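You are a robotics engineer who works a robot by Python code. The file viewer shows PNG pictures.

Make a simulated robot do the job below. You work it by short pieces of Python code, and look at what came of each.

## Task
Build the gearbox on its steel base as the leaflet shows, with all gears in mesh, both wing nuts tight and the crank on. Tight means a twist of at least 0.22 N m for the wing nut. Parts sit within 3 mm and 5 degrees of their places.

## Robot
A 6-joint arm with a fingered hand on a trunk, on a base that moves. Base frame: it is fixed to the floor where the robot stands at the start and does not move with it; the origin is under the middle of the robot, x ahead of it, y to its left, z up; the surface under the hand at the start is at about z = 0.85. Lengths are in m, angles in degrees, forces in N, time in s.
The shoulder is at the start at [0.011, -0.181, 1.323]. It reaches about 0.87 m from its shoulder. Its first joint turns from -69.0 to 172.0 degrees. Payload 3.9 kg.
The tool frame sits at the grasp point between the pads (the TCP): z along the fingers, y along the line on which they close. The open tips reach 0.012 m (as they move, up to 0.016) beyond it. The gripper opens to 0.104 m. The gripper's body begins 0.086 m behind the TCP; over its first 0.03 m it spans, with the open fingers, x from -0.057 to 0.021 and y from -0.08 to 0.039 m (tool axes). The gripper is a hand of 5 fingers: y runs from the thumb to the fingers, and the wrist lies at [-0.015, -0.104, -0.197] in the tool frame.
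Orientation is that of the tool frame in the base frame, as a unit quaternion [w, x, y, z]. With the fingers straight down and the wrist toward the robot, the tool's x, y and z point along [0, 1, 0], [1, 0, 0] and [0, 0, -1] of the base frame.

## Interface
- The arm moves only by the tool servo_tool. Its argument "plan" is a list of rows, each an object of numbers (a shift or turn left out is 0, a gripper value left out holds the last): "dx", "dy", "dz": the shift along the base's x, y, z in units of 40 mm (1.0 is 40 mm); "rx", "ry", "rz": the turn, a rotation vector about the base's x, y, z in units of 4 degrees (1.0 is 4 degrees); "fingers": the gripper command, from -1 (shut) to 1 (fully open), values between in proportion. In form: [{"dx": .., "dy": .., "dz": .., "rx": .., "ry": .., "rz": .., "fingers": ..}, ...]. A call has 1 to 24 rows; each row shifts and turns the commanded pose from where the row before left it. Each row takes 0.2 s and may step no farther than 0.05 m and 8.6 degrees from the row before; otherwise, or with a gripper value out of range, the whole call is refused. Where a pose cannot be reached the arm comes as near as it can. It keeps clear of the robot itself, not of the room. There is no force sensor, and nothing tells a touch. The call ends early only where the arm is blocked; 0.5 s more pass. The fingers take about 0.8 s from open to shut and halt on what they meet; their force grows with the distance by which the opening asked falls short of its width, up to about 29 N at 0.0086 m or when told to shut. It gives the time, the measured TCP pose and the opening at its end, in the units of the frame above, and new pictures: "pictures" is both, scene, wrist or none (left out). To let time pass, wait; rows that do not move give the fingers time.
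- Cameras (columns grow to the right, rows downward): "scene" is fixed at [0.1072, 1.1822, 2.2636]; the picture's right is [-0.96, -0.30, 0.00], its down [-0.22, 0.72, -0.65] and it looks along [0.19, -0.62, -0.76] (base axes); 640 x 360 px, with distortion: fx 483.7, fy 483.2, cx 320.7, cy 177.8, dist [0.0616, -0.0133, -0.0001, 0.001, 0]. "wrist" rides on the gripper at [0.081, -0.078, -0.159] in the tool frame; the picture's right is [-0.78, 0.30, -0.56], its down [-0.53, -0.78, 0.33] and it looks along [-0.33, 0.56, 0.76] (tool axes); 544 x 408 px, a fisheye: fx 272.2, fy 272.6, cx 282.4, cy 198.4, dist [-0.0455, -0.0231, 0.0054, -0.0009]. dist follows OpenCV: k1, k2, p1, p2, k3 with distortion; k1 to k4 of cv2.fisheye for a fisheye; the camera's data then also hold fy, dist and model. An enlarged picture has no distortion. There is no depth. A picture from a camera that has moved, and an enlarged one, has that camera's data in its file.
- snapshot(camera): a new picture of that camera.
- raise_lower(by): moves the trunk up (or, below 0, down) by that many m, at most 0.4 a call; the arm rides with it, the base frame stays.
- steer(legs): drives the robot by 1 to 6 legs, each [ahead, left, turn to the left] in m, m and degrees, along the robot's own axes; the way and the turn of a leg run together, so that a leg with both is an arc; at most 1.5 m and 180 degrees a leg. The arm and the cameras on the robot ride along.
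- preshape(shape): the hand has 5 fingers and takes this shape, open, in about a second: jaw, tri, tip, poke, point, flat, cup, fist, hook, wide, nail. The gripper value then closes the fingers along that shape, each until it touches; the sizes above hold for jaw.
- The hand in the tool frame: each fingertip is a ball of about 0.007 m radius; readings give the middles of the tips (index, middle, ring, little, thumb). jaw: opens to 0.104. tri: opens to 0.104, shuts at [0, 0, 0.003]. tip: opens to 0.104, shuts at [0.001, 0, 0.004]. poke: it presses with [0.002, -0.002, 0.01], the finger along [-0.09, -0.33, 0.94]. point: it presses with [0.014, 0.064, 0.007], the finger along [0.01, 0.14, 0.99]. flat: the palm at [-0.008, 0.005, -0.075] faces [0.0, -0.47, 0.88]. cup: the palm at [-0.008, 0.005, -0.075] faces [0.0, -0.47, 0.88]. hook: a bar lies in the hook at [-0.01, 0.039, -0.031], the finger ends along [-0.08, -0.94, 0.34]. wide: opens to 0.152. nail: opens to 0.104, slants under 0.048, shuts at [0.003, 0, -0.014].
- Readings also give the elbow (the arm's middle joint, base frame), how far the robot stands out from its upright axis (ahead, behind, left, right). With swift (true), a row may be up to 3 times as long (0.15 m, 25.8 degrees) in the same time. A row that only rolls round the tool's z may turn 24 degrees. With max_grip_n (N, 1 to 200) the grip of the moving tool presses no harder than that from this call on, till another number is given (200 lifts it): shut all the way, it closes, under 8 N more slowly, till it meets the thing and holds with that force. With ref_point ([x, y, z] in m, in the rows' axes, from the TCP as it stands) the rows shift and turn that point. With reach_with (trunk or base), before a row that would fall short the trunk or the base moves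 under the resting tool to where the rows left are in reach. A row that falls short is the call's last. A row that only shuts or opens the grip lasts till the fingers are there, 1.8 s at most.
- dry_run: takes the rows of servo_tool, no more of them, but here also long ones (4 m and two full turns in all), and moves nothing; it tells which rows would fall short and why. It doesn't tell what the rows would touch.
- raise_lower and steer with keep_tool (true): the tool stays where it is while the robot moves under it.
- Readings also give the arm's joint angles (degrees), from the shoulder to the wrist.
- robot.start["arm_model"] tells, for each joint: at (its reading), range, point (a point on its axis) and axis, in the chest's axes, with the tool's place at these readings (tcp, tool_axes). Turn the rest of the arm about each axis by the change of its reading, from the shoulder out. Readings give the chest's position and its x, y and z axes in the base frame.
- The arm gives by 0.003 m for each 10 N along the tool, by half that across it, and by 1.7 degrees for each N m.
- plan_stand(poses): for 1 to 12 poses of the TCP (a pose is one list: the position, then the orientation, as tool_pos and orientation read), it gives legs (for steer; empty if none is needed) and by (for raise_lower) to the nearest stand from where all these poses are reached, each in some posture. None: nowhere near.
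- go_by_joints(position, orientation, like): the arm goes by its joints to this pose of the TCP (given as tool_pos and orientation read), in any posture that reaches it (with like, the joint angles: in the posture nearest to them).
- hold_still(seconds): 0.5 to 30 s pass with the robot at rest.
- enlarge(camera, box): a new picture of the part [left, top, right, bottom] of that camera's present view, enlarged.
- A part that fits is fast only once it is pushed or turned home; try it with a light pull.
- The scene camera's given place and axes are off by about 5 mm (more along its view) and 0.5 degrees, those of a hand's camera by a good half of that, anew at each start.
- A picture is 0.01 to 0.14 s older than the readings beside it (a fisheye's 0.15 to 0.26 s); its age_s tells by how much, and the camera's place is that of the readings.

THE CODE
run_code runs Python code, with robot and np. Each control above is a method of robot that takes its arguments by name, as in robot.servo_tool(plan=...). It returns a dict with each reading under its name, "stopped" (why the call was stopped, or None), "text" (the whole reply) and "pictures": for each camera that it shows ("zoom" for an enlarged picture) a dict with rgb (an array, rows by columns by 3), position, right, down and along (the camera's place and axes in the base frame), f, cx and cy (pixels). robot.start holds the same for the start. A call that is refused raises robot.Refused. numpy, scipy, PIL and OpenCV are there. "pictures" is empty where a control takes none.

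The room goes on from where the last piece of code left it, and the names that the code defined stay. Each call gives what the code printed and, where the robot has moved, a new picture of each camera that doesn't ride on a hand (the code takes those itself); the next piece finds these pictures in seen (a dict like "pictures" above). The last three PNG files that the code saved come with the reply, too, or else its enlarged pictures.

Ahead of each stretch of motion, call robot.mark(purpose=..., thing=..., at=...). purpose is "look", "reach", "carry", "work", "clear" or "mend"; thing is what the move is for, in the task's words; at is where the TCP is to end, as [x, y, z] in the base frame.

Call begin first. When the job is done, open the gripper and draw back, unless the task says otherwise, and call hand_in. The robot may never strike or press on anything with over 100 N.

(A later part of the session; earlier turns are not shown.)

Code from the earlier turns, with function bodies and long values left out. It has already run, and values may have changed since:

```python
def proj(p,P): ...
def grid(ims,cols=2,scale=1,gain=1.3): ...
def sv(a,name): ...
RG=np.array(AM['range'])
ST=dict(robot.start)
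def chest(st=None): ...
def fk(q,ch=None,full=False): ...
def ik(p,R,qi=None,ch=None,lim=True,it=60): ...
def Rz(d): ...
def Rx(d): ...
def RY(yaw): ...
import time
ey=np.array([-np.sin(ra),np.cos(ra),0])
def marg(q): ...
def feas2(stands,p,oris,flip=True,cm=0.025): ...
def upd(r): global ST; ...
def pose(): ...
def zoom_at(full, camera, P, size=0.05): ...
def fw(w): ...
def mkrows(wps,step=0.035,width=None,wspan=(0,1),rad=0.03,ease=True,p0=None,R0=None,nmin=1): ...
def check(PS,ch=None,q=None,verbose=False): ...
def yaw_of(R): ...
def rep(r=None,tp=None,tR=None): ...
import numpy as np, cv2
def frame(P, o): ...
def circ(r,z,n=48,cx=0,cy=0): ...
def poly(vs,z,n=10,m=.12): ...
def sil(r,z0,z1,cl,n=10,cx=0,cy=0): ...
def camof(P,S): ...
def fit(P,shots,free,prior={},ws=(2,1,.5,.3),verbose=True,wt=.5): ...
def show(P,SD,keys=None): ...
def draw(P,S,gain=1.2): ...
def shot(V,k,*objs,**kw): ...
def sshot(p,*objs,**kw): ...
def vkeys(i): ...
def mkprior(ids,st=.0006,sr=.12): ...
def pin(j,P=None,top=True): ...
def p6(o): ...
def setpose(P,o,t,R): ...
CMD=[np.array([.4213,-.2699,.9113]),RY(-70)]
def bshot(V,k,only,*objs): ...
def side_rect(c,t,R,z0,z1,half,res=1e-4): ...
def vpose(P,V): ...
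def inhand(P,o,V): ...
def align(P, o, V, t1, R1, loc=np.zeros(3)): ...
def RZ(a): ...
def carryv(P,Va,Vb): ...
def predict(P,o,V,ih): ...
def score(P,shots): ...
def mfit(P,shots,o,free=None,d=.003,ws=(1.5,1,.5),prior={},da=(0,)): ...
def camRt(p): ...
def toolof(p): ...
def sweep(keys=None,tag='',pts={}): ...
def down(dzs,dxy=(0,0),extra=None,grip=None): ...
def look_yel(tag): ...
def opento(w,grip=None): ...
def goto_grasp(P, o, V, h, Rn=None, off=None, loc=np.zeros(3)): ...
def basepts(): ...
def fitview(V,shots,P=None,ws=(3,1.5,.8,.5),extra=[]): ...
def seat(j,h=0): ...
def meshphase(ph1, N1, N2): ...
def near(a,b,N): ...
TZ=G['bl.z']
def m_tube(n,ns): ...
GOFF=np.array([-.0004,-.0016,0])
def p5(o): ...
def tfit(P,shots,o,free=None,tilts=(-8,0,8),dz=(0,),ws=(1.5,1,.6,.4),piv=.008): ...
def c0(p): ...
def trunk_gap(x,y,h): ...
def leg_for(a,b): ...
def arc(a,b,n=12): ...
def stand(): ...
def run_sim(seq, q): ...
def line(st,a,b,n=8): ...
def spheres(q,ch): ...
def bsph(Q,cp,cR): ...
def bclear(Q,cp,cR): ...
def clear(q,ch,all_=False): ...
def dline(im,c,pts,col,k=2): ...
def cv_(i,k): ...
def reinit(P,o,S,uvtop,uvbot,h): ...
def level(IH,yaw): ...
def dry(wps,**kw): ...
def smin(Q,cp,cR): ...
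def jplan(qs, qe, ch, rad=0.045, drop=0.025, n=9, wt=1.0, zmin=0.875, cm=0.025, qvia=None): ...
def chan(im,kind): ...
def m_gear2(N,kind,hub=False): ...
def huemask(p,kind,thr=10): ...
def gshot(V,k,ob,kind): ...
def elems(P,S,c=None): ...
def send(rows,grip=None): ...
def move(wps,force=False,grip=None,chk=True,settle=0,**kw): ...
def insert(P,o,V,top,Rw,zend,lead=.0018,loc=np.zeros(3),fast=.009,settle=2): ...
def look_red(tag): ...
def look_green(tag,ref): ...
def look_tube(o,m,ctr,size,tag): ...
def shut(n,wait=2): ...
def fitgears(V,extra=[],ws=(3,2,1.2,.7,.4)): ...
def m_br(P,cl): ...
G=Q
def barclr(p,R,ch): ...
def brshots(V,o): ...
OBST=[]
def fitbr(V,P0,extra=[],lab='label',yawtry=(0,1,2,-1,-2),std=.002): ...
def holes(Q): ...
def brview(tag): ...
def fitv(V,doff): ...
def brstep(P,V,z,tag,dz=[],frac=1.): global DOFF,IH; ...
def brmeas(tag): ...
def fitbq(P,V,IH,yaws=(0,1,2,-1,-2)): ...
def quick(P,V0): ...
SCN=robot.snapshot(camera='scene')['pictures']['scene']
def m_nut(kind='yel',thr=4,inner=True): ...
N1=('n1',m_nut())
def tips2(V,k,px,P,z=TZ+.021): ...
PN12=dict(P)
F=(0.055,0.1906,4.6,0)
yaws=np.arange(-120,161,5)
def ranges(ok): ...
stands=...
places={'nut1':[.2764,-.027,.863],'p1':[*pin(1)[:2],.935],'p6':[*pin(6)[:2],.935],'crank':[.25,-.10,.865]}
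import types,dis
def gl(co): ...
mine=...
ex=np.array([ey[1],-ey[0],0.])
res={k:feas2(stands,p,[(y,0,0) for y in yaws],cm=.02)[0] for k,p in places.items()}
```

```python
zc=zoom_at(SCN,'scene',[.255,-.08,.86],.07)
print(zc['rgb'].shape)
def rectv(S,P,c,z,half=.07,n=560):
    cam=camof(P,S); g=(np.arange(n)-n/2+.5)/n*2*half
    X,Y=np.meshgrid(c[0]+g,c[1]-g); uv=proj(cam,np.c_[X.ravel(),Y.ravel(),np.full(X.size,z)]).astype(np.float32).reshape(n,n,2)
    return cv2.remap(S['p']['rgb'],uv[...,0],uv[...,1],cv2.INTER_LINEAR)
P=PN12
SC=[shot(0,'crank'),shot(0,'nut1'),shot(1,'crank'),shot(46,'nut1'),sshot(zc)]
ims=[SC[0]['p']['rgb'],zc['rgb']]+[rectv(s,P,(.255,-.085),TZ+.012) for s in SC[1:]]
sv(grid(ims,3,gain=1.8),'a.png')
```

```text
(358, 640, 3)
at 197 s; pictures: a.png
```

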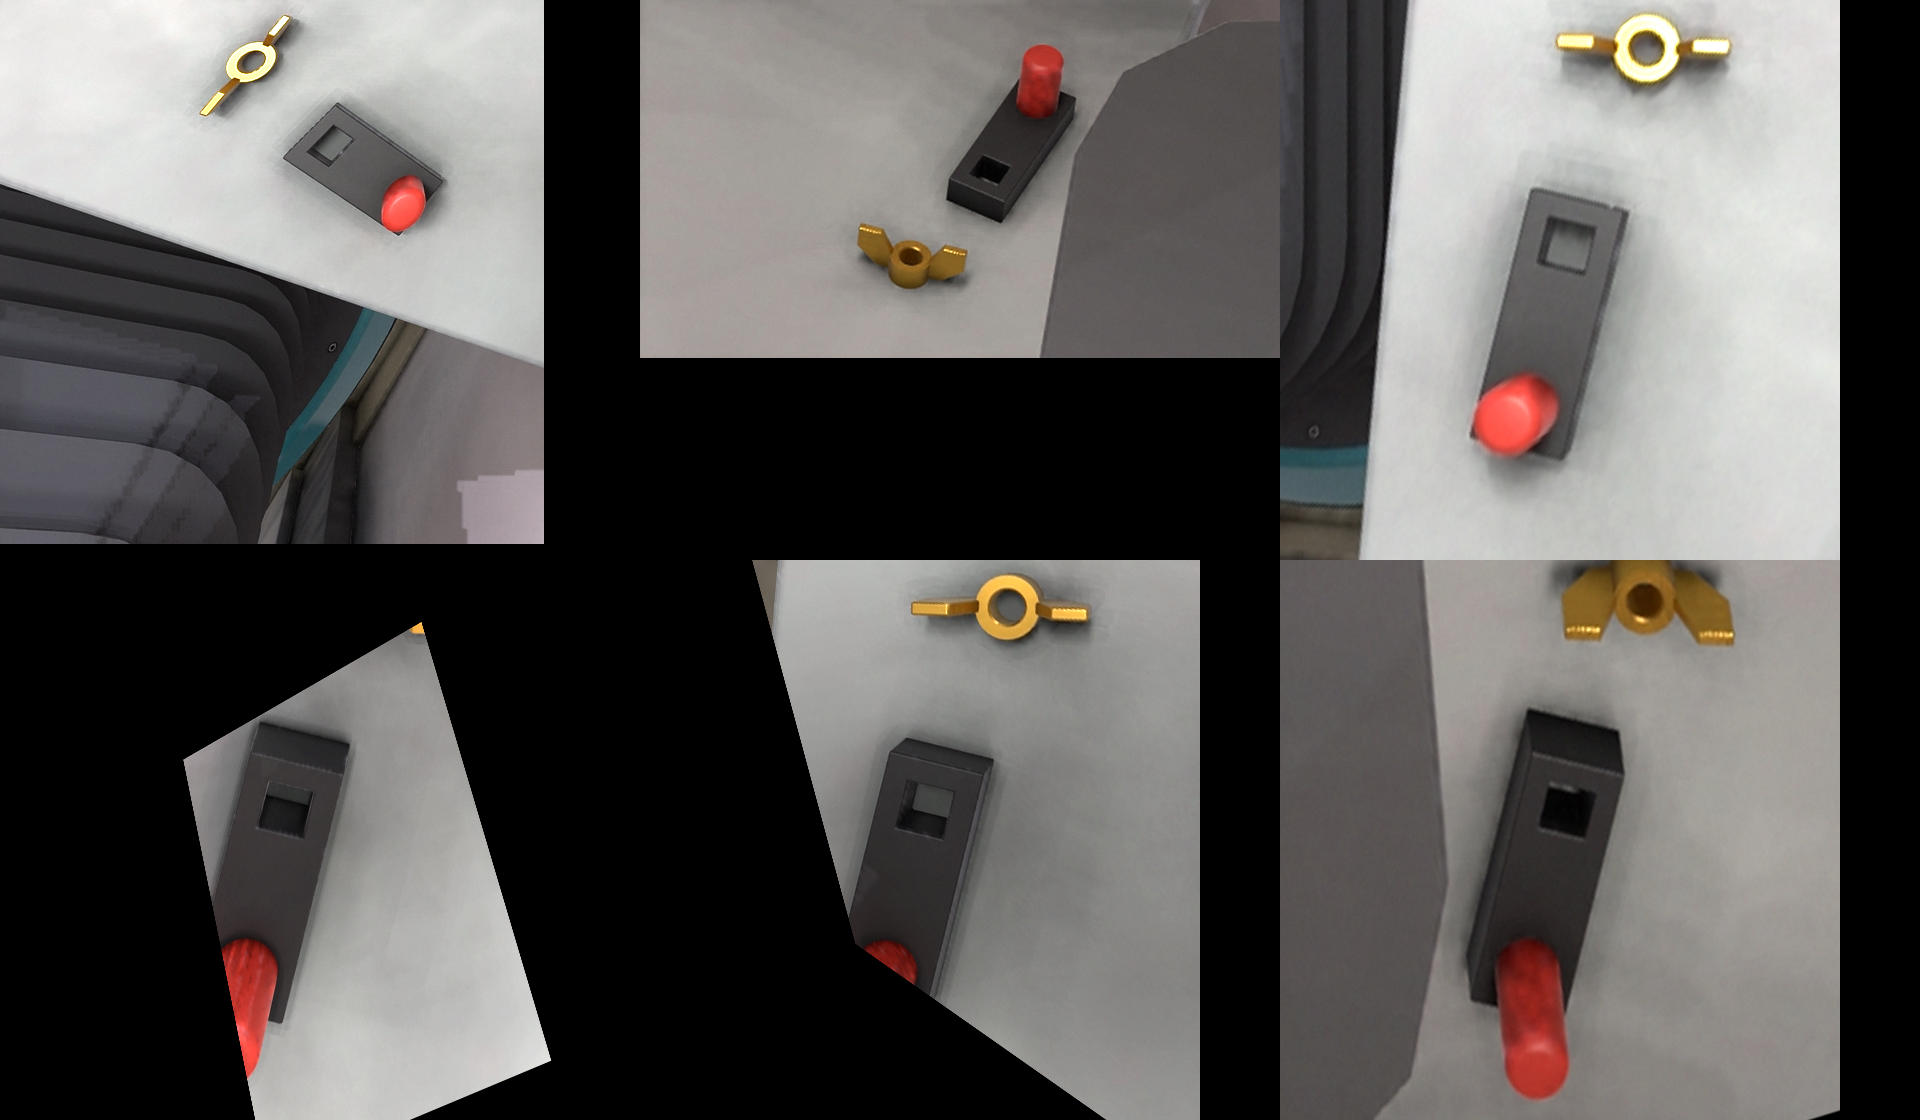

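```python
ch=chest(); q0=np.array(ST['joint angles'],float)
pn=np.array([G['n1.x'],G['n1.y'],TZ])
for yw in (84,88,92,96,100):
    ok,Qs,c=feas2([F],pn+[0,0,.013],[(yw,0,0)],cm=.02); q=Qs[0,0]; print(yw,ok[0,0],np.round(q),clear(q,ch),round(marg(q)))
YN=92
OBST[:]=[((.6266,-.0688),.009,.952),((.247,-.1175),.009,.895)]
up=CMD[0]+[-.004,0,.045]; qs,e=ik(up,CMD[1],q0,ch)
hov=pn-RY(YN)@GOFF+[0,0,.05]
ok,Qs,c=feas2([F],hov,[(YN,0,0)],cm=.02); qe,e=ik(hov,RY(YN),Qs[0,0],ch); print(np.round(qs),np.round(qe),e)
Wj,Qj=jplan(qs,qe,ch,rad=.03,drop=.013,zmin=.91)
for w,q in zip(Wj,Qj): print(np.round(w[0],3),round(yaw_of(w[1])),np.round(w[1][:,2],2),np.round(q),clear(q,ch))
```

```text
84 False [ -21.   64.    0.   48.  107. -115. -116.] (0.006, 'wall:elbow') 0
88 False [ -19.   62.    0.   47.  106. -115. -119.] (0.014, 'wall:elbow') 0
92 False [ -16.   60.    0.   47.  105. -115. -122.] (0.021, 'wall:elbow') 0
96 False [ -14.   58.    0.   46.  104. -113. -125.] (0.027, 'wall:elbow') 2
100 True [ -13.   57.    0.   45.  102. -108. -128.] (0.033, 'wall:elbow') 7
[  44.   46.    0.    2.   73. -115.  -70.] [ -20.   71.    0.   53.  111. -115. -117.] 0.051872441506874714
plan: cost 3.6 tilt 7 smin 0.043 clear -0.010 marg -0
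[ 0.649 -0.146  0.965] 21 [-0.    0.02 -1.  ] [  44.   46.    0.    2.   73. -115.  -70.] (0.077, 'wall:wrist')
[ 0.6   -0.121  0.977] 37 [-0.02 -0.01 -1.  ] [  38.   49.    0.   11.   82. -107.  -80.] (0.082, 'wall:wrist')
[ 0.562 -0.097  0.974] 50 [-0. -0. -1.] [  33.   50.    0.   16.   89. -104.  -89.] (0.088, 'wall:elbow')
[ 0.523 -0.076  0.969] 63 [-0. -0. -1.] [  29.   51.    0.   21.   94. -100.  -97.] (0.082, 'wall:elbow')
[ 0.483 -0.056  0.963] 74 [-0. -0. -1.] [  24.   51.    0.   27.   97.  -96. -104.] (0.079, 'wall:elbow')
[ 0.442 -0.037  0.956] 85 [-0. -0. -1.] [  20.   51.    0.   32.   99.  -93. -110.] (0.077, 'wall:elbow')
[ 0.4  -0.02  0.95] 94 [-0. -0. -1.] [  15.   51.    0.   38.  100.  -90. -114.] (0.074, 'wall:elbow')
[ 0.356 -0.009  0.942] 100 [-0.   -0.01 -1.  ] [   9.   52.    0.   45.  100.  -90. -116.] (0.065, 'wall:elbow')
[0.313 0.002 0.936] 103 [ 0.01  0.02 -1.  ] [  -0.   56.    0.   51.  104.  -97. -118.] (0.043, 'wall:elbow')
[ 0.243 -0.035  0.903] 97 [-0.12 -0.03 -0.99] [ -20.   71.    0.   53.  111. -115. -117.] (-0.01, 'wall:elbow')
at 197 s; pictures: none, as the robot has not moved
```

```python
used={}
for n,fn in list(globals().items()):
    if isinstance(fn,types.FunctionType) and fn.__globals__ is globals():
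        for u in gl(fn.__code__):
            if u in globals() and not callable(globals()[u]) and not isinstance(globals()[u],types.ModuleType): used.setdefault(u,[]).append(n)
print({k:v[:3] for k,v in used.items()})
print(robot.start['arm_model'])
```

```text
{'robot': ['Z', 'sweep', 'addz'], 'ST': ['chest', 'ik', 'upd'], 'tcp0': ['fk', 'bfk'], 'q0': ['fk', 'bfk'], 'AXn': ['fk', 'bfk'], 'PT': ['fk', 'bfk'], 'R0c': ['fk', 'bfk'], 'RG': ['ik', 'marg', 'bik'], 'IDX': ['ik', 'marg', 'bik'], 'Rdown': ['RY', 'RT'], 'FEc': ['trunk_gap'], 'KK': ['bfk'], 'LTREE': ['bclear', 'simj', '_cl'], 'DUCT': ['bclear', '_cl', 'barclr'], 'ex': ['bclear', '_cl'], 'ey': ['bclear', '_cl', 'barclr'], 'OBJ': ['sweep'], 'VIEWS': ['sweep', 'z_', 'corr'], 'SIZE': ['sweep'], 'OBS': ['ob', 'BA'], 'HE': ['C'], 'SCc': ['CS'], 'CMD': ['move', 'align', 'down'], 'PN': ['m_base', 'bshot'], 'PX': ['leafmask'], 'LT1': ['leafmask'], 'LB0': ['leafmask'], 'LT0': ['leafmask'], 'G': ['pin', 'look_yel', 'fitview'], 'KS': ['pin', 'seat', 'holes'], 'Bm': ['bshot'], 'Y5': ['look_yel'], 'IH': ['look_yel', 'look_red', 'look_green'], 'MT': ['toolof'], 'MR': ['toolof'], 'GOFF': ['goto_grasp'], 'DOFF': ['fitview', 'look_tube', 'fitgears'], 'OBST': ['jplan'], 'BS': ['look_red', 'fitv'], 'RH': ['look_red'], 'PB': ['look_red'], 'SCN': ['look_green'], 'GH': ['look_green'], 'RS': ['look_green', 'fitgears', 'fitv'], 'TZ': ['look_tube'], 'GS': ['fitgears', 'fitv'], 'BARX': ['barclr'], 'BHd': ['fitbq', '_f', 'quick'], 'YS': ['fitv'], 'Rw': ['brstep'], 'yaws': ['ranges']}
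{'at': [15.91, 18.13, 0.0, 136.79, -161.72, 113.42, -165.8], 'range': [[-66.0, 170.0], [-23.0, 147.0], [0.0, 0.0], [2.0, 144.0], [-164.0, 164.0], [-115.0, 115.0], [-172.0, 172.0]], 'point': [[0.0395, -0.1085, 0.0013], [0.0395, -0.1782, 0.0015], [0.0654, -0.2093, -0.0892], [0.1545, -0.2819, -0.2925], [0.2262, -0.2661, -0.2224], [0.3107, -0.1591, -0.056], [0.3439, -0.1594, -0.0998]], 'axis': [[0.0, -1.0, 0.0023], [-0.9616, -0.0006, -0.2745], [0.0, 0.0, 0.0], [-0.0854, -0.9497, 0.3014], [0.4682, 0.2288, 0.8535], [-0.1947, 0.9689, -0.1529], [0.6047, -0.0041, -0.7964]], 'slides': [False, False, False, False, False, False, False], 'tcp': [0.4159, -0.1451, -0.2529], 'tool_axes': [[0.0007, 1.0, -0.0047], [1.0, -0.0007, 0.0036], [0.0036, -0.0047, -1.0]]}
at 197 s; pictures: none, as the robot has not moved
```

```python
q0=np.array(robot.start['arm_model']['at'],float)
PROT={k:globals()[k] for k in ['tcp0','q0','AXn','PT','R0c','RG','IDX','Rdown','FEc','KK','LTREE','DUCT','ex','ey','OBJ','VIEWS','SIZE','HE','SCc','CMD','PN','PX','G','KS','Bm','MT','MR','TZ','BS','RS','GS','YS']}
def guard():
    for k,v in PROT.items():
        if globals()[k] is not v: print('restored',k); globals()[k]=v
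qc=np.array(ST['joint angles'],float); print(fk(qc,ch)[0],pose()[0],yaw_of(fk(qc,ch)[1]))
for yw in (84,88,92,96,100):
    ok,Qs,c=feas2([F],pn+[0,0,.013],[(yw,0,0)],cm=.02); q=Qs[0,0]; print(yw,ok[0,0],np.round(q),clear(q,ch),round(marg(q)))
qs,e=ik(up,CMD[1],qc,ch)
ok,Qs,c=feas2([F],hov,[(YN,0,0)],cm=.02); qe,e=ik(hov,RY(YN),Qs[0,0],ch); print(np.round(qs),np.round(qe),e)
Wj,Qj=jplan(qs,qe,ch,rad=.03,drop=.013,zmin=.91)
for w,q in zip(Wj,Qj): print(np.round(w[0],3),round(yaw_of(w[1])),np.round(w[1][:,2],2),np.round(q),clear(q,ch))
```

```text
[ 0.657  -0.1502  0.9188] [ 0.657  -0.1518  0.9168] 19.060865472394816
84 True [-37.  51.   0. 133.  69. -61. -56.] (0.019, 'wall:elbow') 11
88 True [-35.  50.   0. 133.  71. -65. -60.] (0.024, 'wall:elbow') 11
92 True [-32.  49.   0. 132.  72. -70. -64.] (0.03, 'wall:elbow') 12
96 True [-30.  47.   0. 131.  73. -74. -67.] (0.036, 'wall:elbow') 13
100 True [-28.  45.   0. 130.  74. -79. -71.] (0.044, 'wall:elbow') 14
[ 29.  28.   0.  81.  39. -75. -18.] [-38.  66.   0. 138.  77. -56. -56.] 3.948751638263262e-07
plan: cost 3.6 tilt 1 smin 0.026 clear -0.018 marg 5
[ 0.654 -0.153  0.96 ] 19 [ 0.02  0.02 -1.  ] [ 29.  28.   0.  81.  39. -75. -18.] (0.12, 'duct:hand')
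[ 0.617 -0.133  0.954] 26 [ 0.  0. -1.] [ 23.  30.   0.  90.  43. -78. -20.] (0.118, 'table:elbow')
[ 0.582 -0.109  0.95 ] 34 [-0. -0. -1.] [ 17.  32.   0.  99.  47. -80. -22.] (0.109, 'table:elbow')
[ 0.547 -0.081  0.947] 41 [-0. -0. -1.] [ 11.  32.   0. 107.  51. -81. -24.] (0.103, 'table:elbow')
[ 0.511 -0.055  0.945] 49 [-0. -0. -1.] [  6.  33.   0. 114.  54. -83. -27.] (0.098, 'table:elbow')
[ 0.473 -0.03   0.943] 56 [-0. -0. -1.] [  1.  33.   0. 120.  57. -84. -30.] (0.107, 'leaf:hand')
[ 0.432 -0.009  0.941] 64 [-0. -0. -1.] [ -4.  33.   0. 127.  59. -86. -33.] (0.101, 'leaf:hand')
[0.386 0.003 0.937] 72 [-0.01 -0.01 -1.  ] [-10.  36.   0. 133.  63. -86. -37.] (0.095, 'wall:elbow')
[0.34  0.011 0.934] 82 [ 0.02  0.02 -1.  ] [-19.  44.   0. 138.  68. -78. -43.] (0.056, 'wall:elbow')
[ 0.276 -0.025  0.899] 92 [-0. -0. -1.] [-38.  66.   0. 138.  77. -56. -56.] (-0.018, 'wall:elbow')
at 197 s; pictures: none, as the robot has not moved
```

```python
def qat(p,R,qi,ch=None):
    ch=ch or chest(); q,e=ik(np.array(p),R,qi,ch); return q,e,clear(q,ch)
qn=np.array([-32,49,0,132,72,-70,-64.])
for yw in (92,98,104):
  for dx,dy,z in [(0,0,.863),(0,0,.875),(0,0,.886),(.015,0,.88),(.03,0,.886),(.03,0,.90),(.05,0,.90),(.05,.015,.915)]:
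    q,e,c=qat([pn[0]+dx,pn[1]+.0016+dy,z],RY(yw),qn); print(yw,dx,dy,z,np.round(q),round(e,4),c)
```

```text
92 0 0 0.863 [-33.  49.   0. 132.  72. -70. -63.] 0.0 (0.03, 'wall:elbow')
92 0 0 0.875 [-34.  53.   0. 134.  73. -66. -61.] 0.0 (0.015, 'wall:elbow')
92 0 0 0.886 [-35.  58.   0. 136.  75. -63. -59.] 0.0 (0.001, 'wall:elbow')
92 0.015 0 0.88 [-30.  51.   0. 133.  74. -70. -61.] 0.0 (0.022, 'wall:elbow')
92 0.03 0 0.886 [-26.  50.   0. 132.  75. -73. -60.] 0.0 (0.029, 'wall:elbow')
92 0.03 0 0.9 [-27.  55.   0. 134.  77. -70. -58.] 0.0 (0.013, 'wall:elbow')
92 0.05 0 0.9 [-21.  49.   0. 131.  77. -77. -59.] 0.0 (0.034, 'wall:elbow')
92 0.05 0.015 0.915 [-19.  47.   0. 134.  75. -81. -55.] 0.0 (0.044, 'wall:elbow')
98 0 0 0.863 [-29.  46.   0. 131.  73. -76. -69.] 0.0 (0.04, 'wall:elbow')
98 0 0 0.875 [-30.  50.   0. 133.  75. -74. -66.] 0.0 (0.026, 'wall:elbow')
98 0 0 0.886 [-31.  54.   0. 135.  77. -71. -64.] 0.0 (0.012, 'wall:elbow')
98 0.015 0 0.88 [-26.  49.   0. 132.  76. -77. -66.] 0.0 (0.034, 'wall:elbow')
98 0.03 0 0.886 [-23.  47.   0. 131.  76. -80. -66.] 0.0 (0.041, 'wall:elbow')
98 0.03 0 0.9 [-23.  51.   0. 133.  79. -78. -63.] 0.0 (0.026, 'wall:elbow')
98 0.05 0 0.9 [-18.  46.   0. 129.  78. -84. -64.] 0.0 (0.047, 'wall:elbow')
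98 0.05 0.015 0.915 [-16.  44.   0. 132.  77. -87. -61.] 0.0 (0.056, 'wall:elbow')
104 0 0 0.863 [-26.  43.   0. 130.  73. -83. -74.] 0.0 (0.052, 'wall:elbow')
104 0 0 0.875 [-27.  47.   0. 132.  76. -81. -71.] 0.0 (0.039, 'wall:elbow')
104 0 0 0.886 [-28.  51.   0. 134.  78. -79. -70.] 0.0 (0.026, 'wall:elbow')
104 0.015 0 0.88 [-23.  45.   0. 131.  76. -84. -71.] 0.0 (0.047, 'wall:elbow')
104 0.03 0 0.886 [-20.  44.   0. 129.  77. -87. -71.] 0.0 (0.055, 'wall:elbow')
104 0.03 0 0.9 [-20.  48.   0. 131.  79. -85. -68.] 0.0 (0.04, 'wall:elbow')
104 0.05 0 0.9 [-15.  43.   0. 128.  78. -91. -69.] 0.0 (0.061, 'wall:elbow')
104 0.05 0.015 0.915 [-13.  41.   0. 131.  77. -94. -65.] 0.0 (0.071, 'wall:elbow')
at 197 s; pictures: none, as the robot has not moved
```

```python
YN=95
hov=pn-RY(YN)@GOFF+[.032,0,.037]
up=CMD[0]+[-.002,0,.04]; qs,e=ik(up,CMD[1],qc,ch); qe,e=ik(hov,RY(YN),qn,ch)
Wj,Qj=jplan(qs,qe,ch,rad=.03,drop=.013,zmin=.895)
Wj=[(w[0].copy(),RY(yaw_of(w[1]))) for w in Wj]
for i,z in ((1,.966),(2,.964),(3,.957)): Wj[i][0][2]=max(Wj[i][0][2],z)
Wj[0]=(up,CMD[1]); Wj[-1]=(hov,RY(YN))
for w,q in zip(Wj,Qj): print(np.round(w[0],3),round(yaw_of(w[1])),np.round(q),clear(q,ch))
rows,PS=mkrows(Wj,p0=CMD[0],R0=CMD[1],step=.04); okk=check(PS); print(len(rows)); guard()
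if okk and min(clear(q,ch)[0] for q in Qj)>.025:
    robot.mark(purpose='clear',thing='orange bridge',at=[float(x) for x in up])
    opento(.044); print(ST['width'])
    rows,PS=mkrows(Wj,p0=CMD[0],R0=CMD[1],step=.04,width=.032,wspan=(.35,.8))
    r,ok=send(rows[:2]) if False else (None,True)
    robot.mark(purpose='reach',thing='wing nut',at=[float(x) for x in pn+[0,0,.013]])
    r=move(Wj,step=.04,width=.032,wspan=(.35,.8),settle=2)
    VN1=sweep(tag='nut1 hover',pts={'n':(pn+[0,0,.01],.035),'cr':([.252,-.095,.865],.05),'tips':(pose()[0],.035)})
    print(ST['fingertips'],ST['joint angles'])
    sv(grid([VN1['full']['rgb']]+[z['rgb'] for z in VN1['z'].values()],2),'a.png')
```

```text
plan: cost 1.7 tilt 1 smin 0.049 clear 0.034 marg 13
[ 0.656 -0.153  0.955] 19 [ 29.  28.   0.  80.  39. -74. -18.] (0.118, 'duct:hand')
[ 0.619 -0.139  0.966] 28 [ 23.  31.   0.  88.  45. -77. -23.] (0.121, 'table:elbow')
[ 0.584 -0.122  0.964] 37 [ 17.  34.   0.  95.  52. -79. -28.] (0.116, 'table:elbow')
[ 0.547 -0.105  0.957] 46 [ 11.  37.   0. 102.  59. -79. -32.] (0.108, 'wall:elbow')
[ 0.509 -0.088  0.936] 55 [  6.  40.   0. 108.  65. -80. -36.] (0.089, 'wall:elbow')
[ 0.47  -0.071  0.933] 64 [  0.  43.   0. 114.  70. -79. -41.] (0.071, 'wall:elbow')
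[ 0.431 -0.055  0.93 ] 73 [ -5.  46.   0. 120.  74. -79. -45.] (0.056, 'wall:elbow')
[ 0.391 -0.041  0.926] 82 [-10.  49.   0. 125.  77. -79. -50.] (0.043, 'wall:elbow')
[ 0.351 -0.027  0.921] 90 [-16.  50.   0. 130.  79. -79. -55.] (0.035, 'wall:elbow')
[ 0.308 -0.026  0.886] 95 [-24.  48.   0. 131.  76. -77. -63.] (0.036, 'wall:elbow')
check: err 0.0000 margin 13 maxstep 8 (0.034, 'wall:elbow') [-24.  48.   0. 131.  76. -77. -63.]
14
0.0441
check: err 0.0000 margin 13 maxstep 8 (0.034, 'wall:elbow') [-24.  48.   0. 131.  76. -77. -63.]
t=202.1 p=[ 0.3083 -0.0232  0.8866] yaw=94.93 z_axis=[ 0.0019  0.0021 -1.    ] w=0.0331 err_mm=[0.4 2.3 0.3] err_deg=[ 0.12 -0.11 -0.07]
[[0.0091, 0.0235, 0.0042], [-0.0086, 0.0226, 0.0044], [-0.0245, -0.0072, -0.0548], [-0.0359, -0.0083, -0.0622], [-0.001, -0.0245, 0.0024]] [-23.2, 47.0, 0.0, 131.5, 74.8, -78.7, -62.3]
at 202 s; pictures: scene, a.png
```

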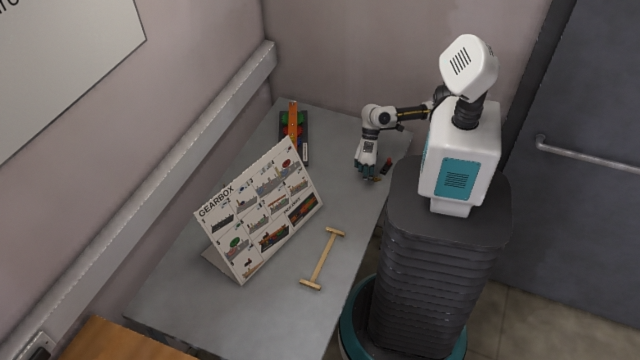

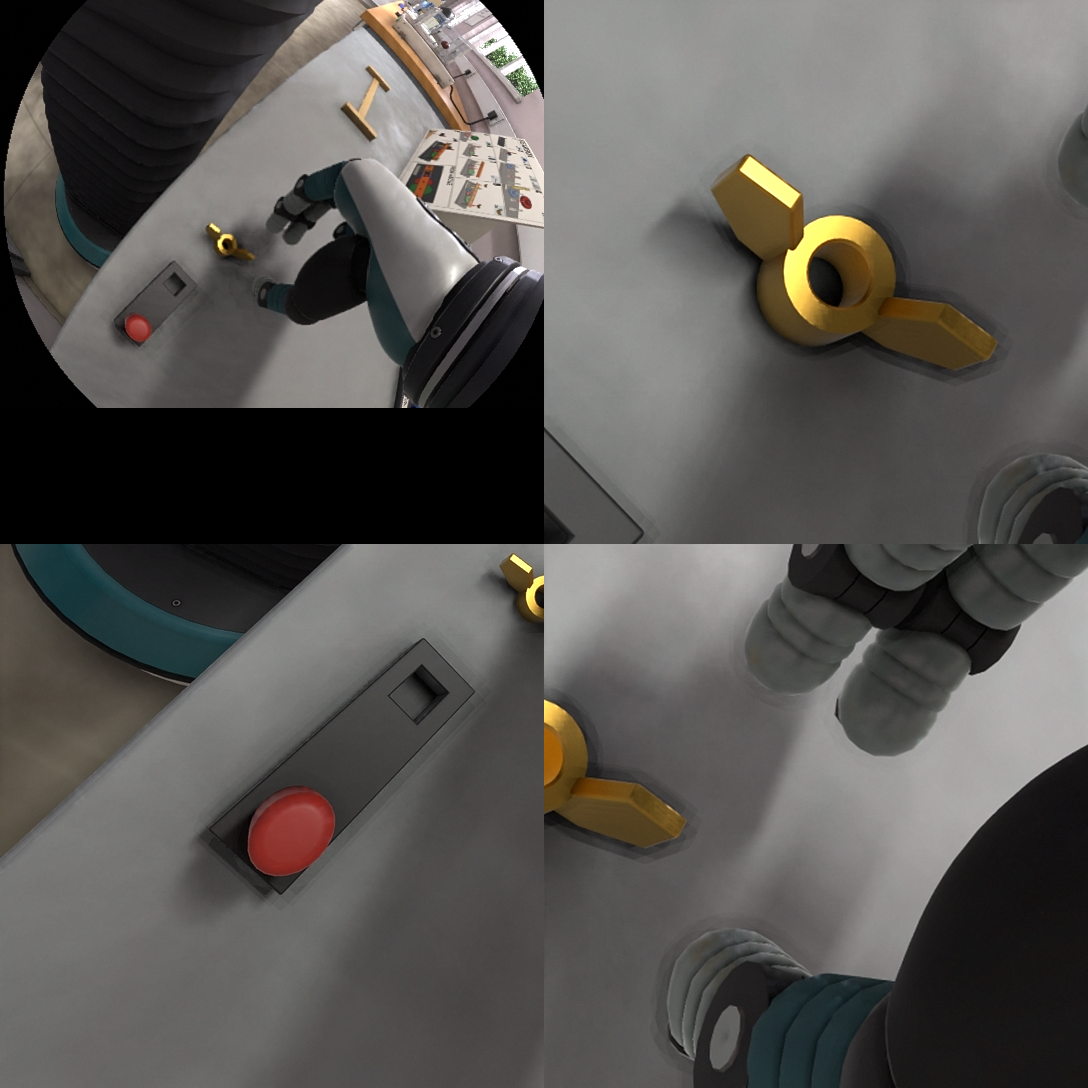

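```python
CP=dict(cx0=-.012,cx1=.052,cw=.012,ch_=.012,cq=.006,ck=.041,ckr=.008,ckh=.040)
def m_crank(P,cl):
    x0,x1,w,h,s=P['cx0'],P['cx1'],P['cw'],P['ch_'],P['cq']; E=[]
    def knobfree(X):
        u=cl-X; u/=np.linalg.norm(u,axis=1)[:,None]; t=np.arange(0,.07,.001); Q=X[:,None]+u[:,None]*t[None,:,None]
        return ~((np.hypot(Q[...,0]-P['ck'],Q[...,1])<P['ckr']+.0015)&(Q[...,2]<P['ckh']+.0015)&(Q[...,2]>h-.001)).any(1)
    for nm,a,b,n,N in [('s+',(x0,w),(x1,w),22,(0,1)),('s-',(x0,-w),(x1,-w),22,(0,-1)),('e0',(x0,-w),(x0,w),10,(-1,0)),('e1',(x1,-w),(x1,w),10,(1,0))]:
        f=np.linspace(.08,.92,n)[:,None]; xy=np.array(a)+(np.array(b)-np.array(a))*f; NN=np.tile([*N,0.],(n,1)); sv_=(cl[:2]-xy.mean(0))@N>0
        X=np.c_[xy,np.full(n,h)]
        E.append(dict(name='t'+nm,g=(X,NN),kind='lum',pol=0 if sv_ else -1,thr=2.5,vis=lambda X=X:knobfree(X)))
        Xb=np.c_[xy,np.zeros(n)]
        E.append(dict(name='b'+nm,g=(Xb,NN),kind='lum',pol=-1,thr=2.5,vis=lambda X=Xb,s_=sv_:knobfree(X)&s_))
    E.append(dict(name='sq',g=poly([(s,s),(-s,s),(-s,-s),(s,-s)],h,7),kind='lum',pol=0,thr=2))
    g=circ(P['ckr'],P['ckh']-.0005,32,P['ck']); u=cl[:2]-[P['ck'],0]; u=u/np.linalg.norm(u)
    E.append(dict(name='kt',g=g,kind='red',pol=1,thr=5,vis=lambda:g[1][:,:2]@u<-.1))
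    gb=circ(P['ckr'],h,32,P['ck']); E.append(dict(name='kb',g=gb,kind='red',pol=1,thr=5,vis=lambda:gb[1][:,:2]@u>.3))
    E.append(dict(name='ks',g=sil(P['ckr'],h+.003,P['ckh']-.003,cl,8,P['ck']),sil=True,kind='red',pol=1,thr=5))
    return E
CR=('cr',m_crank)
V=VN1; P=dict(PN12); P.update(CP); P.update({'cr.x':.2565,'cr.y':-.0777,'cr.z':TZ,'cr.a':np.radians(-103)})
tp=V['pose'][0]
for i in range(3): P['v%s.%d'%(V['id'],i)]=0.
shn=[shot(V,'n',N1)]
P,SD=fit(P,shn,vkeys(V['id']),mkprior([V['id']],.003,.12),ws=(3,2,1,.6,.4)); show(P,SD); print('true-cmd',(vpose(P,V)[0]-CMD[0])*1e3)
shc=[shot(V,'cr',CR),shot(1,'crank',CR),shot(46,'nut1',CR),sshot(zc,CR),shot(0,'crank',CR)]
sv(grid([draw(P,s) for s in shn+shc],3),'a.png')
```

```text
fit: 93/0.34
v64.0=-2.93(0.21) v64.1=0.93(0.31) v64.2=0.53(0.75) v64.3=0.01(0.12) v64.4=0.02(0.12) v64.5=-0.03(0.10)
true-cmd [-4.313   2.2931  0.6722]
at 202 s; pictures: a.png
```

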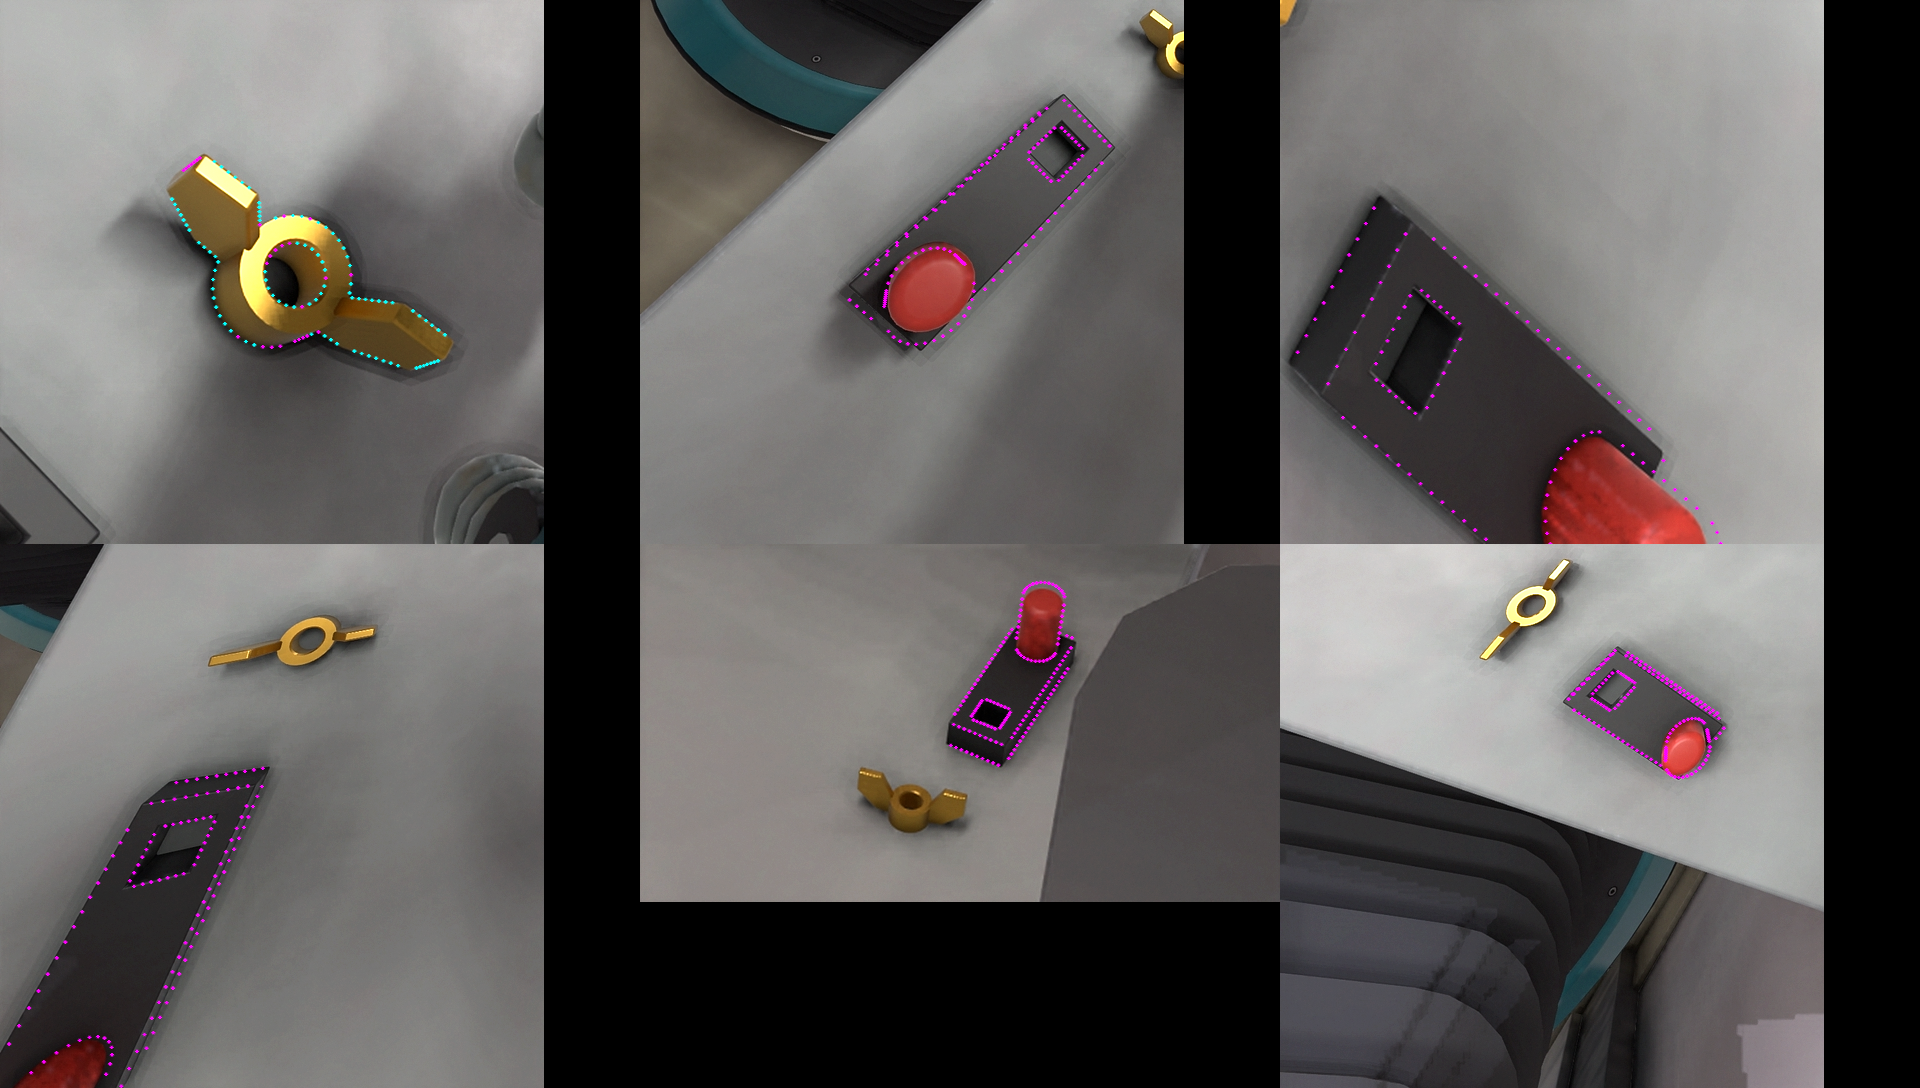

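```python
fr=['cr.x','cr.y','cr.a']+list(CP)+vkeys(V['id']); pr=mkprior([V['id']],.003,.12); pr.update({k:(CP[k],.002) for k in CP})
for i in (0,1,46):
    for j in range(3): fr.append('v%d.%d'%(i,j)); pr['v%d.%d'%(i,j)]=(P.get('v%d.%d'%(i,j),0),.0006)
shn2=[shot(1,'nut1',N1),shot(46,'nut1',N1)]
P,SD=fit(P,shn+shc+shn2,fr,pr,ws=(2,1.5,1,.6,.4)); show(P,SD); print('true-cmd',(vpose(P,V)[0]-CMD[0])*1e3)
for k in list(CP)+['cr.x','cr.y','cr.z','cr.a']: G[k]=P[k]
PN1=dict(P); imc=[draw(P,s) for s in shc[:4]]
pg,Rg=goto_grasp(P,'n1',V,.0138)
print(pg,CMD[0])
r=move([(pg+[.012,0,.014],Rg),(pg+[0,0,.004],Rg),(pg,Rg)],step=.014,rad=.008,settle=2)
VN2=V=sweep(tag='nut1 down',pts={'n':(pn+[0,0,.01],.035),'cr':([.252,-.095,.865],.05)})
P=dict(PN1); 
for i in range(3): P['v%s.%d'%(V['id'],i)]=float((CMD[0]+[-.0043,.0023,.0007]-V['pose'][0])[i])
shn=[shot(V,'n',N1),shot(V,'cr',CR)]
P,SD=fit(P,shn,vkeys(V['id']),mkprior([V['id']],.003,.12),ws=(2,1,.6,.4)); show(P,SD); print('true-cmd',(vpose(P,V)[0]-CMD[0])*1e3)
print('nut in tool',inhand(P,'n1',V)[0]*1e3,ST['fingertips'])
sv(grid([draw(P,s) for s in shn]+imc,3),'a.png')
```

```text
fit: 85/0.33 108/0.45 97/0.21 98/0.31 101/0.39 126/0.21 83/0.21 51/0.41
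cr.x=256.61(0.07) cr.y=-76.85(0.13) cr.a=-103.90(0.10) cx0=-11.80(0.11) cx1=53.81(0.21) cw=11.84(0.04) ch_=12.77(0.17) cq=5.86(0.06) ck=40.98(0.14) ckr=7.91(0.07) ckh=37.59(0.54) v64.0=-3.19(0.12) v64.1=0.54(0.16) v64.2=1.55(0.41) v64.3=0.02(0.11) v64.4=0.03(0.11) v64.5=0.01(0.06) v0.0=-0.46(0.13) v0.1=0.33(0.19) v0.2=1.19(0.57) v1.0=-0.30(0.07) v1.1=-1.35(0.23) v1.2=0.23(0.43) v46.0=-0.52(0.13) v46.1=1.99(0.13) v46.2=0.01(0.39)
true-cmd [-4.5735  1.907   1.6958]
[ 0.2805 -0.0274  0.8614] [ 0.3079 -0.0255  0.8863]
check: err 0.0000 margin 13 maxstep 3 (0.033, 'wall:elbow') [-29.  47.   0. 131.  73. -74. -66.]
t=203.4 p=[ 0.2785 -0.027   0.8623] yaw=94.93 z_axis=[ 0.0019  0.0021 -1.    ] w=0.0332 err_mm=[-2.   0.4  0.9] err_deg=[ 0.12 -0.11 -0.07]
fit: 82/0.49 101/0.50
v65.0=-4.23(0.07) v65.1=0.63(0.05) v65.2=-0.21(0.14) v65.3=0.09(0.10) v65.4=-0.04(0.11) v65.5=-0.10(0.06)
true-cmd [-5.7454  1.5405  1.6115]
nut in tool [-1.5776 -1.3286 13.7202] [[0.0091, 0.0235, 0.0042], [-0.0086, 0.0226, 0.0044], [-0.0245, -0.0072, -0.0548], [-0.0359, -0.0083, -0.0622], [-0.001, -0.0245, 0.0024]]
at 203 s; pictures: scene, a.png
```

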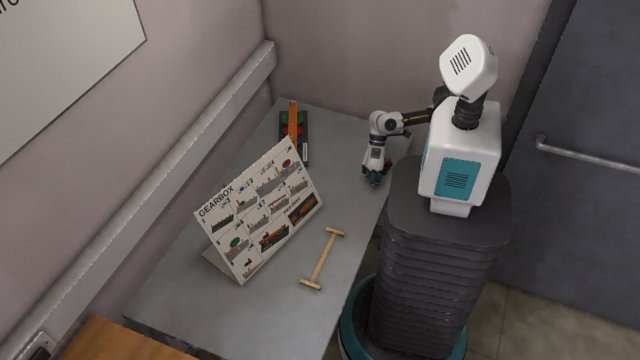

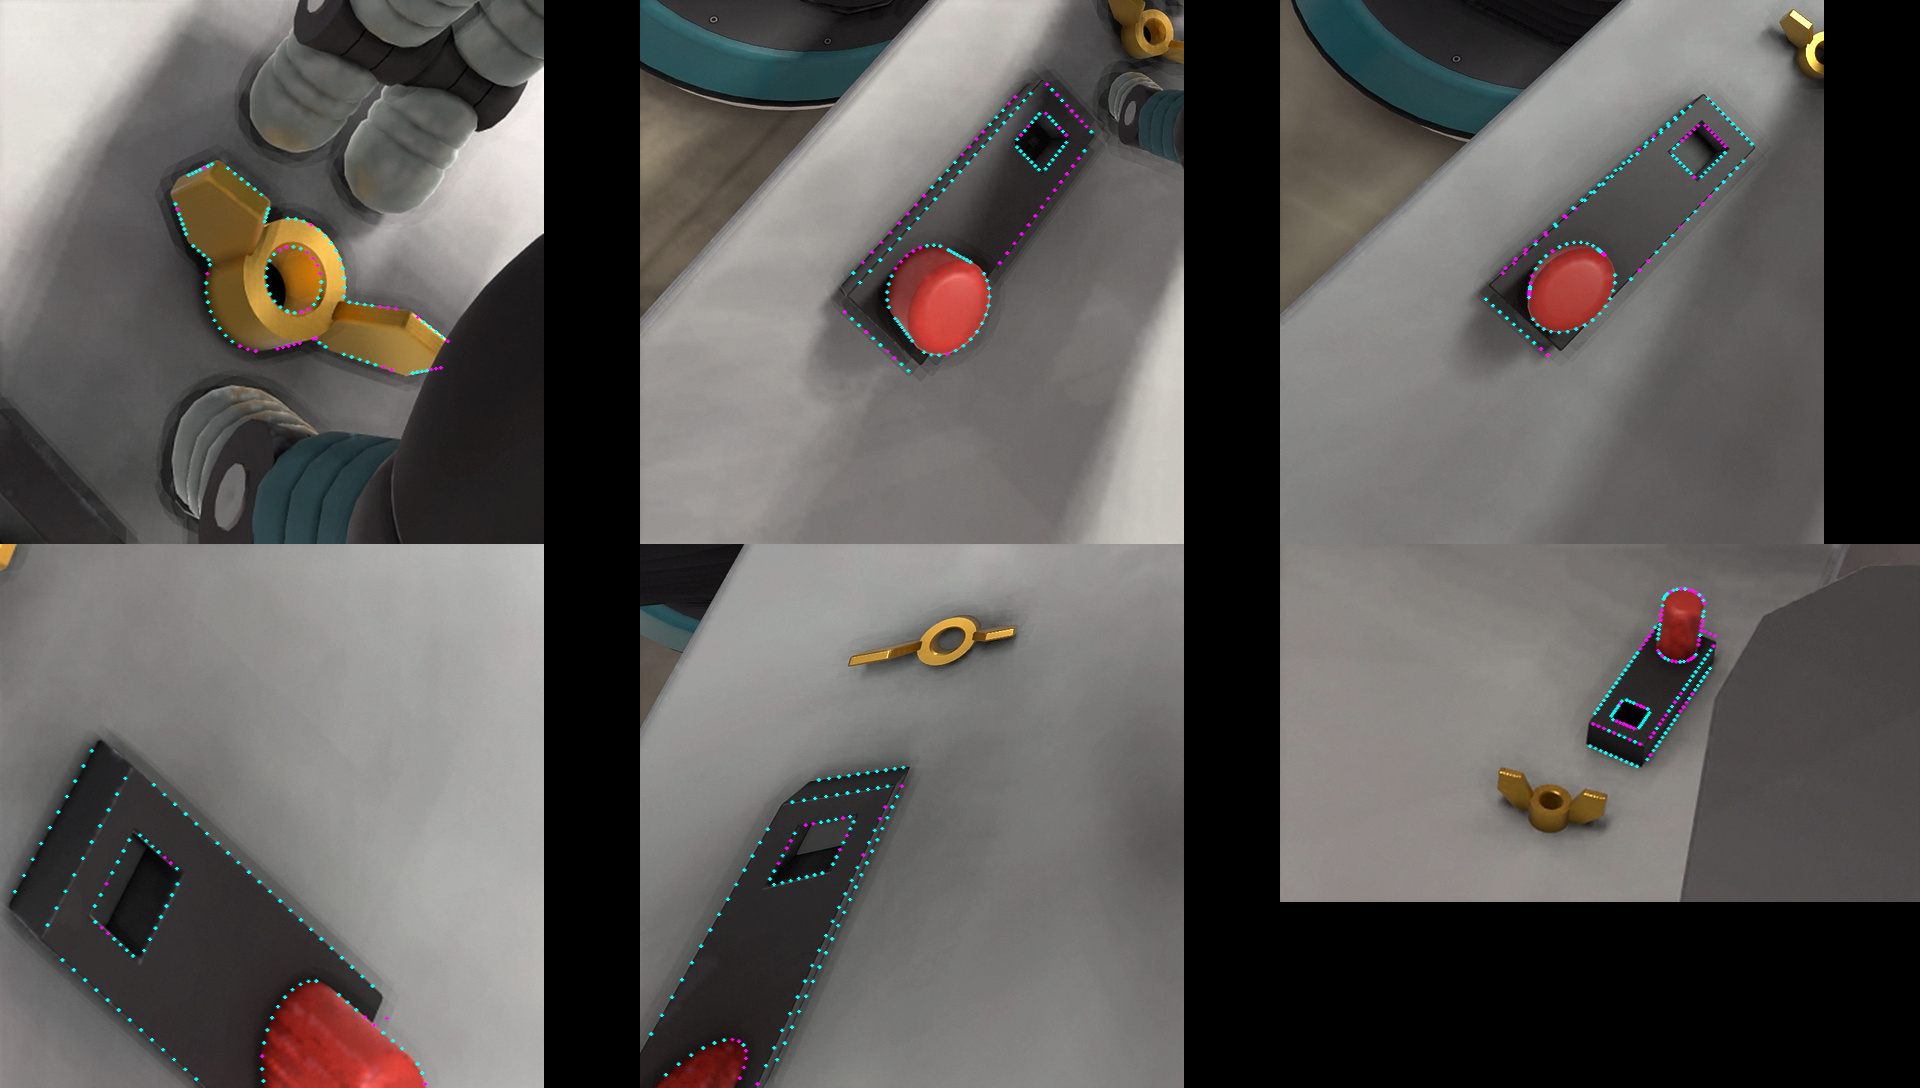

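```python
pg,Rg=goto_grasp(P,'n1',V,.0129); d=pg-CMD[0]; print(d*1e3)
r=upd(robot.servo_tool(plan=[dict(dx=d[0]/.04,dy=d[1]/.04,dz=d[2]/.04,fingers=fw(.025)),{'fingers':-1},{'dz':0},{'dz':0},{'dz':0}],max_grip_n=9)); CMD[0]=pg; rep(r,*CMD); print(r['fingertips'])
doff=vpose(P,V)[0]-(pg-d)
def nutview(tag,o,P0,ih=None,extra={}):
    p,R=pose(); pts={'n':(p+R@[0,0,.003],.03)}; pts.update(extra); return sweep(tag=tag,pts=pts)
VN3=V=nutview('nut1 shut','n1',P,extra={'cr':([.252,-.095,.865],.05)})
for i in range(3): P['v%s.%d'%(V['id'],i)]=float((CMD[0]+doff-V['pose'][0])[i])
P,SD=fit(P,[shot(V,'cr',CR)],vkeys(V['id']),mkprior([V['id']],.0007,.1),ws=(2,1,.6,.4)); show(P,SD)
S=shot(V,'n',N1); P.setdefault('n1.rx',0);P.setdefault('n1.ry',0)
P,SD=mfit(P,[S],'n1',d=.001,prior={'n1.rx':(0,.1),'n1.ry':(0,.1),'n1.z':(TZ,.001)},da=(0,-5,5)); show(P,SD)
print('nut in tool',inhand(P,'n1',V))
sv(grid([draw(P,S),S['p']['rgb']],2),'a.png')
```

```text
[ 1.1523  0.3711 -0.8171]
t=204.9 p=[ 0.2811 -0.0257  0.8628] yaw=94.93 z_axis=[ 0.0019  0.0021 -1.    ] w=0.0152 err_mm=[-0.5  1.3  2.2] err_deg=[ 0.12 -0.11 -0.07]
[[0.008, 0.0147, 0.0038], [-0.0091, 0.012, 0.0024], [-0.0244, -0.0064, -0.0643], [-0.0359, -0.007, -0.0711], [-0.0003, -0.0106, 0.0007]]
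fit: 104/0.53
v66.0=-3.46(0.17) v66.1=1.51(0.08) v66.2=0.30(0.40) v66.3=0.00(0.10) v66.4=0.01(0.10) v66.5=-0.10(0.09)
score 21
n1.x=275.11(0.48) n1.y=-25.22(0.54) n1.z=849.31(0.89) n1.a=-3.79(0.55) n1.rx=-3.25(0.92) n1.ry=1.09(0.73)
nut in tool (array([ 0.0018, -0.0002,  0.0118]), array([[-0.9883, -0.1505, -0.0237],
       [-0.1516,  0.9869,  0.0554],
       [ 0.015 ,  0.0584, -0.9982]]))
at 205 s; pictures: scene, a.png
```

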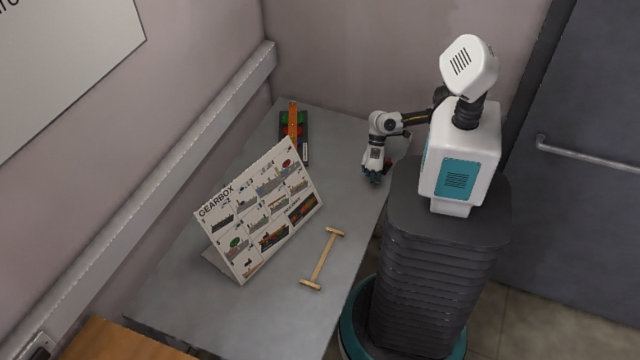

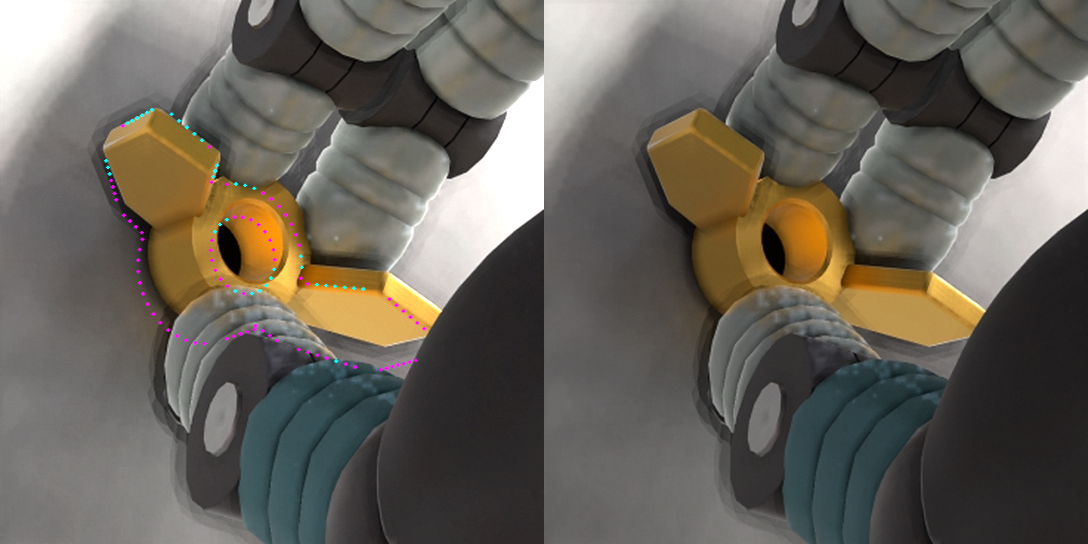

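```python
def nutfit(P,S,o,das=(0,-8,8),tl=(0,-8,8),ds=.002,zs=(0,),prior=None,top=6):
    t0,R0=frame(P,o); cand=[]
    for a in das:
      for tx in tl:
        for dx,dy in [(0,0),(1,0),(-1,0),(0,1),(0,-1)]:
          for z in zs:
            Q=dict(P); R=Rz(a)@R0@Rx(tx); c=t0+R0@[0,0,.008]+[dx*ds,dy*ds,z]; setpose(Q,o,c-R@[0,0,.008],R)
            pr=prior or {o+'.rx':(0,.2),o+'.ry':(0,.2),o+'.z':(t0[2]+z,.003)}
            try: Q,SD=fit(Q,S,p6(o),pr,ws=(2,1,.5),verbose=False)
            except Exception as e: continue
            cand.append((score(Q,S),Q,SD,pr))
    cand.sort(key=lambda c:-c[0]); s,Q,SD,pr=cand[0]
    Q,SD=fit(Q,S,p6(o),pr,ws=(.5,.4,.3)); print('scores',[c[0] for c in cand[:top]],score(Q,S)); show(Q,SD); return Q
t_=time.time()
P.update({'n1.x':G['n1.x'],'n1.y':G['n1.y']+.002,'n1.z':TZ,'n1.a':G['n1.a'],'n1.rx':0,'n1.ry':0})
P=nutfit(P,[S],'n1'); print(time.time()-t_)
print('nut in tool',inhand(P,'n1',V))
zs_=zoom_at(seen['scene'],'scene',pn+[0,0,.01],.035)
sv(grid([draw(P,S),zs_['rgb']],2),'a.png')
```

```text
fit: 77/0.19
scores [np.int64(77), np.int64(77), np.int64(77), np.int64(76), np.int64(76), np.int64(76)] 75
n1.x=275.62(0.40) n1.y=-22.65(0.36) n1.z=849.02(0.78) n1.a=0.78(0.31) n1.rx=-0.10(0.47) n1.ry=-0.16(0.55)
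32.342727184295654
nut in tool (array([0.0011, 0.0023, 0.0121]), array([[-0.9974, -0.072 ,  0.0027],
       [-0.072 ,  0.9974,  0.0026],
       [-0.0029,  0.0024, -1.    ]]))
at 205 s; pictures: a.png
```

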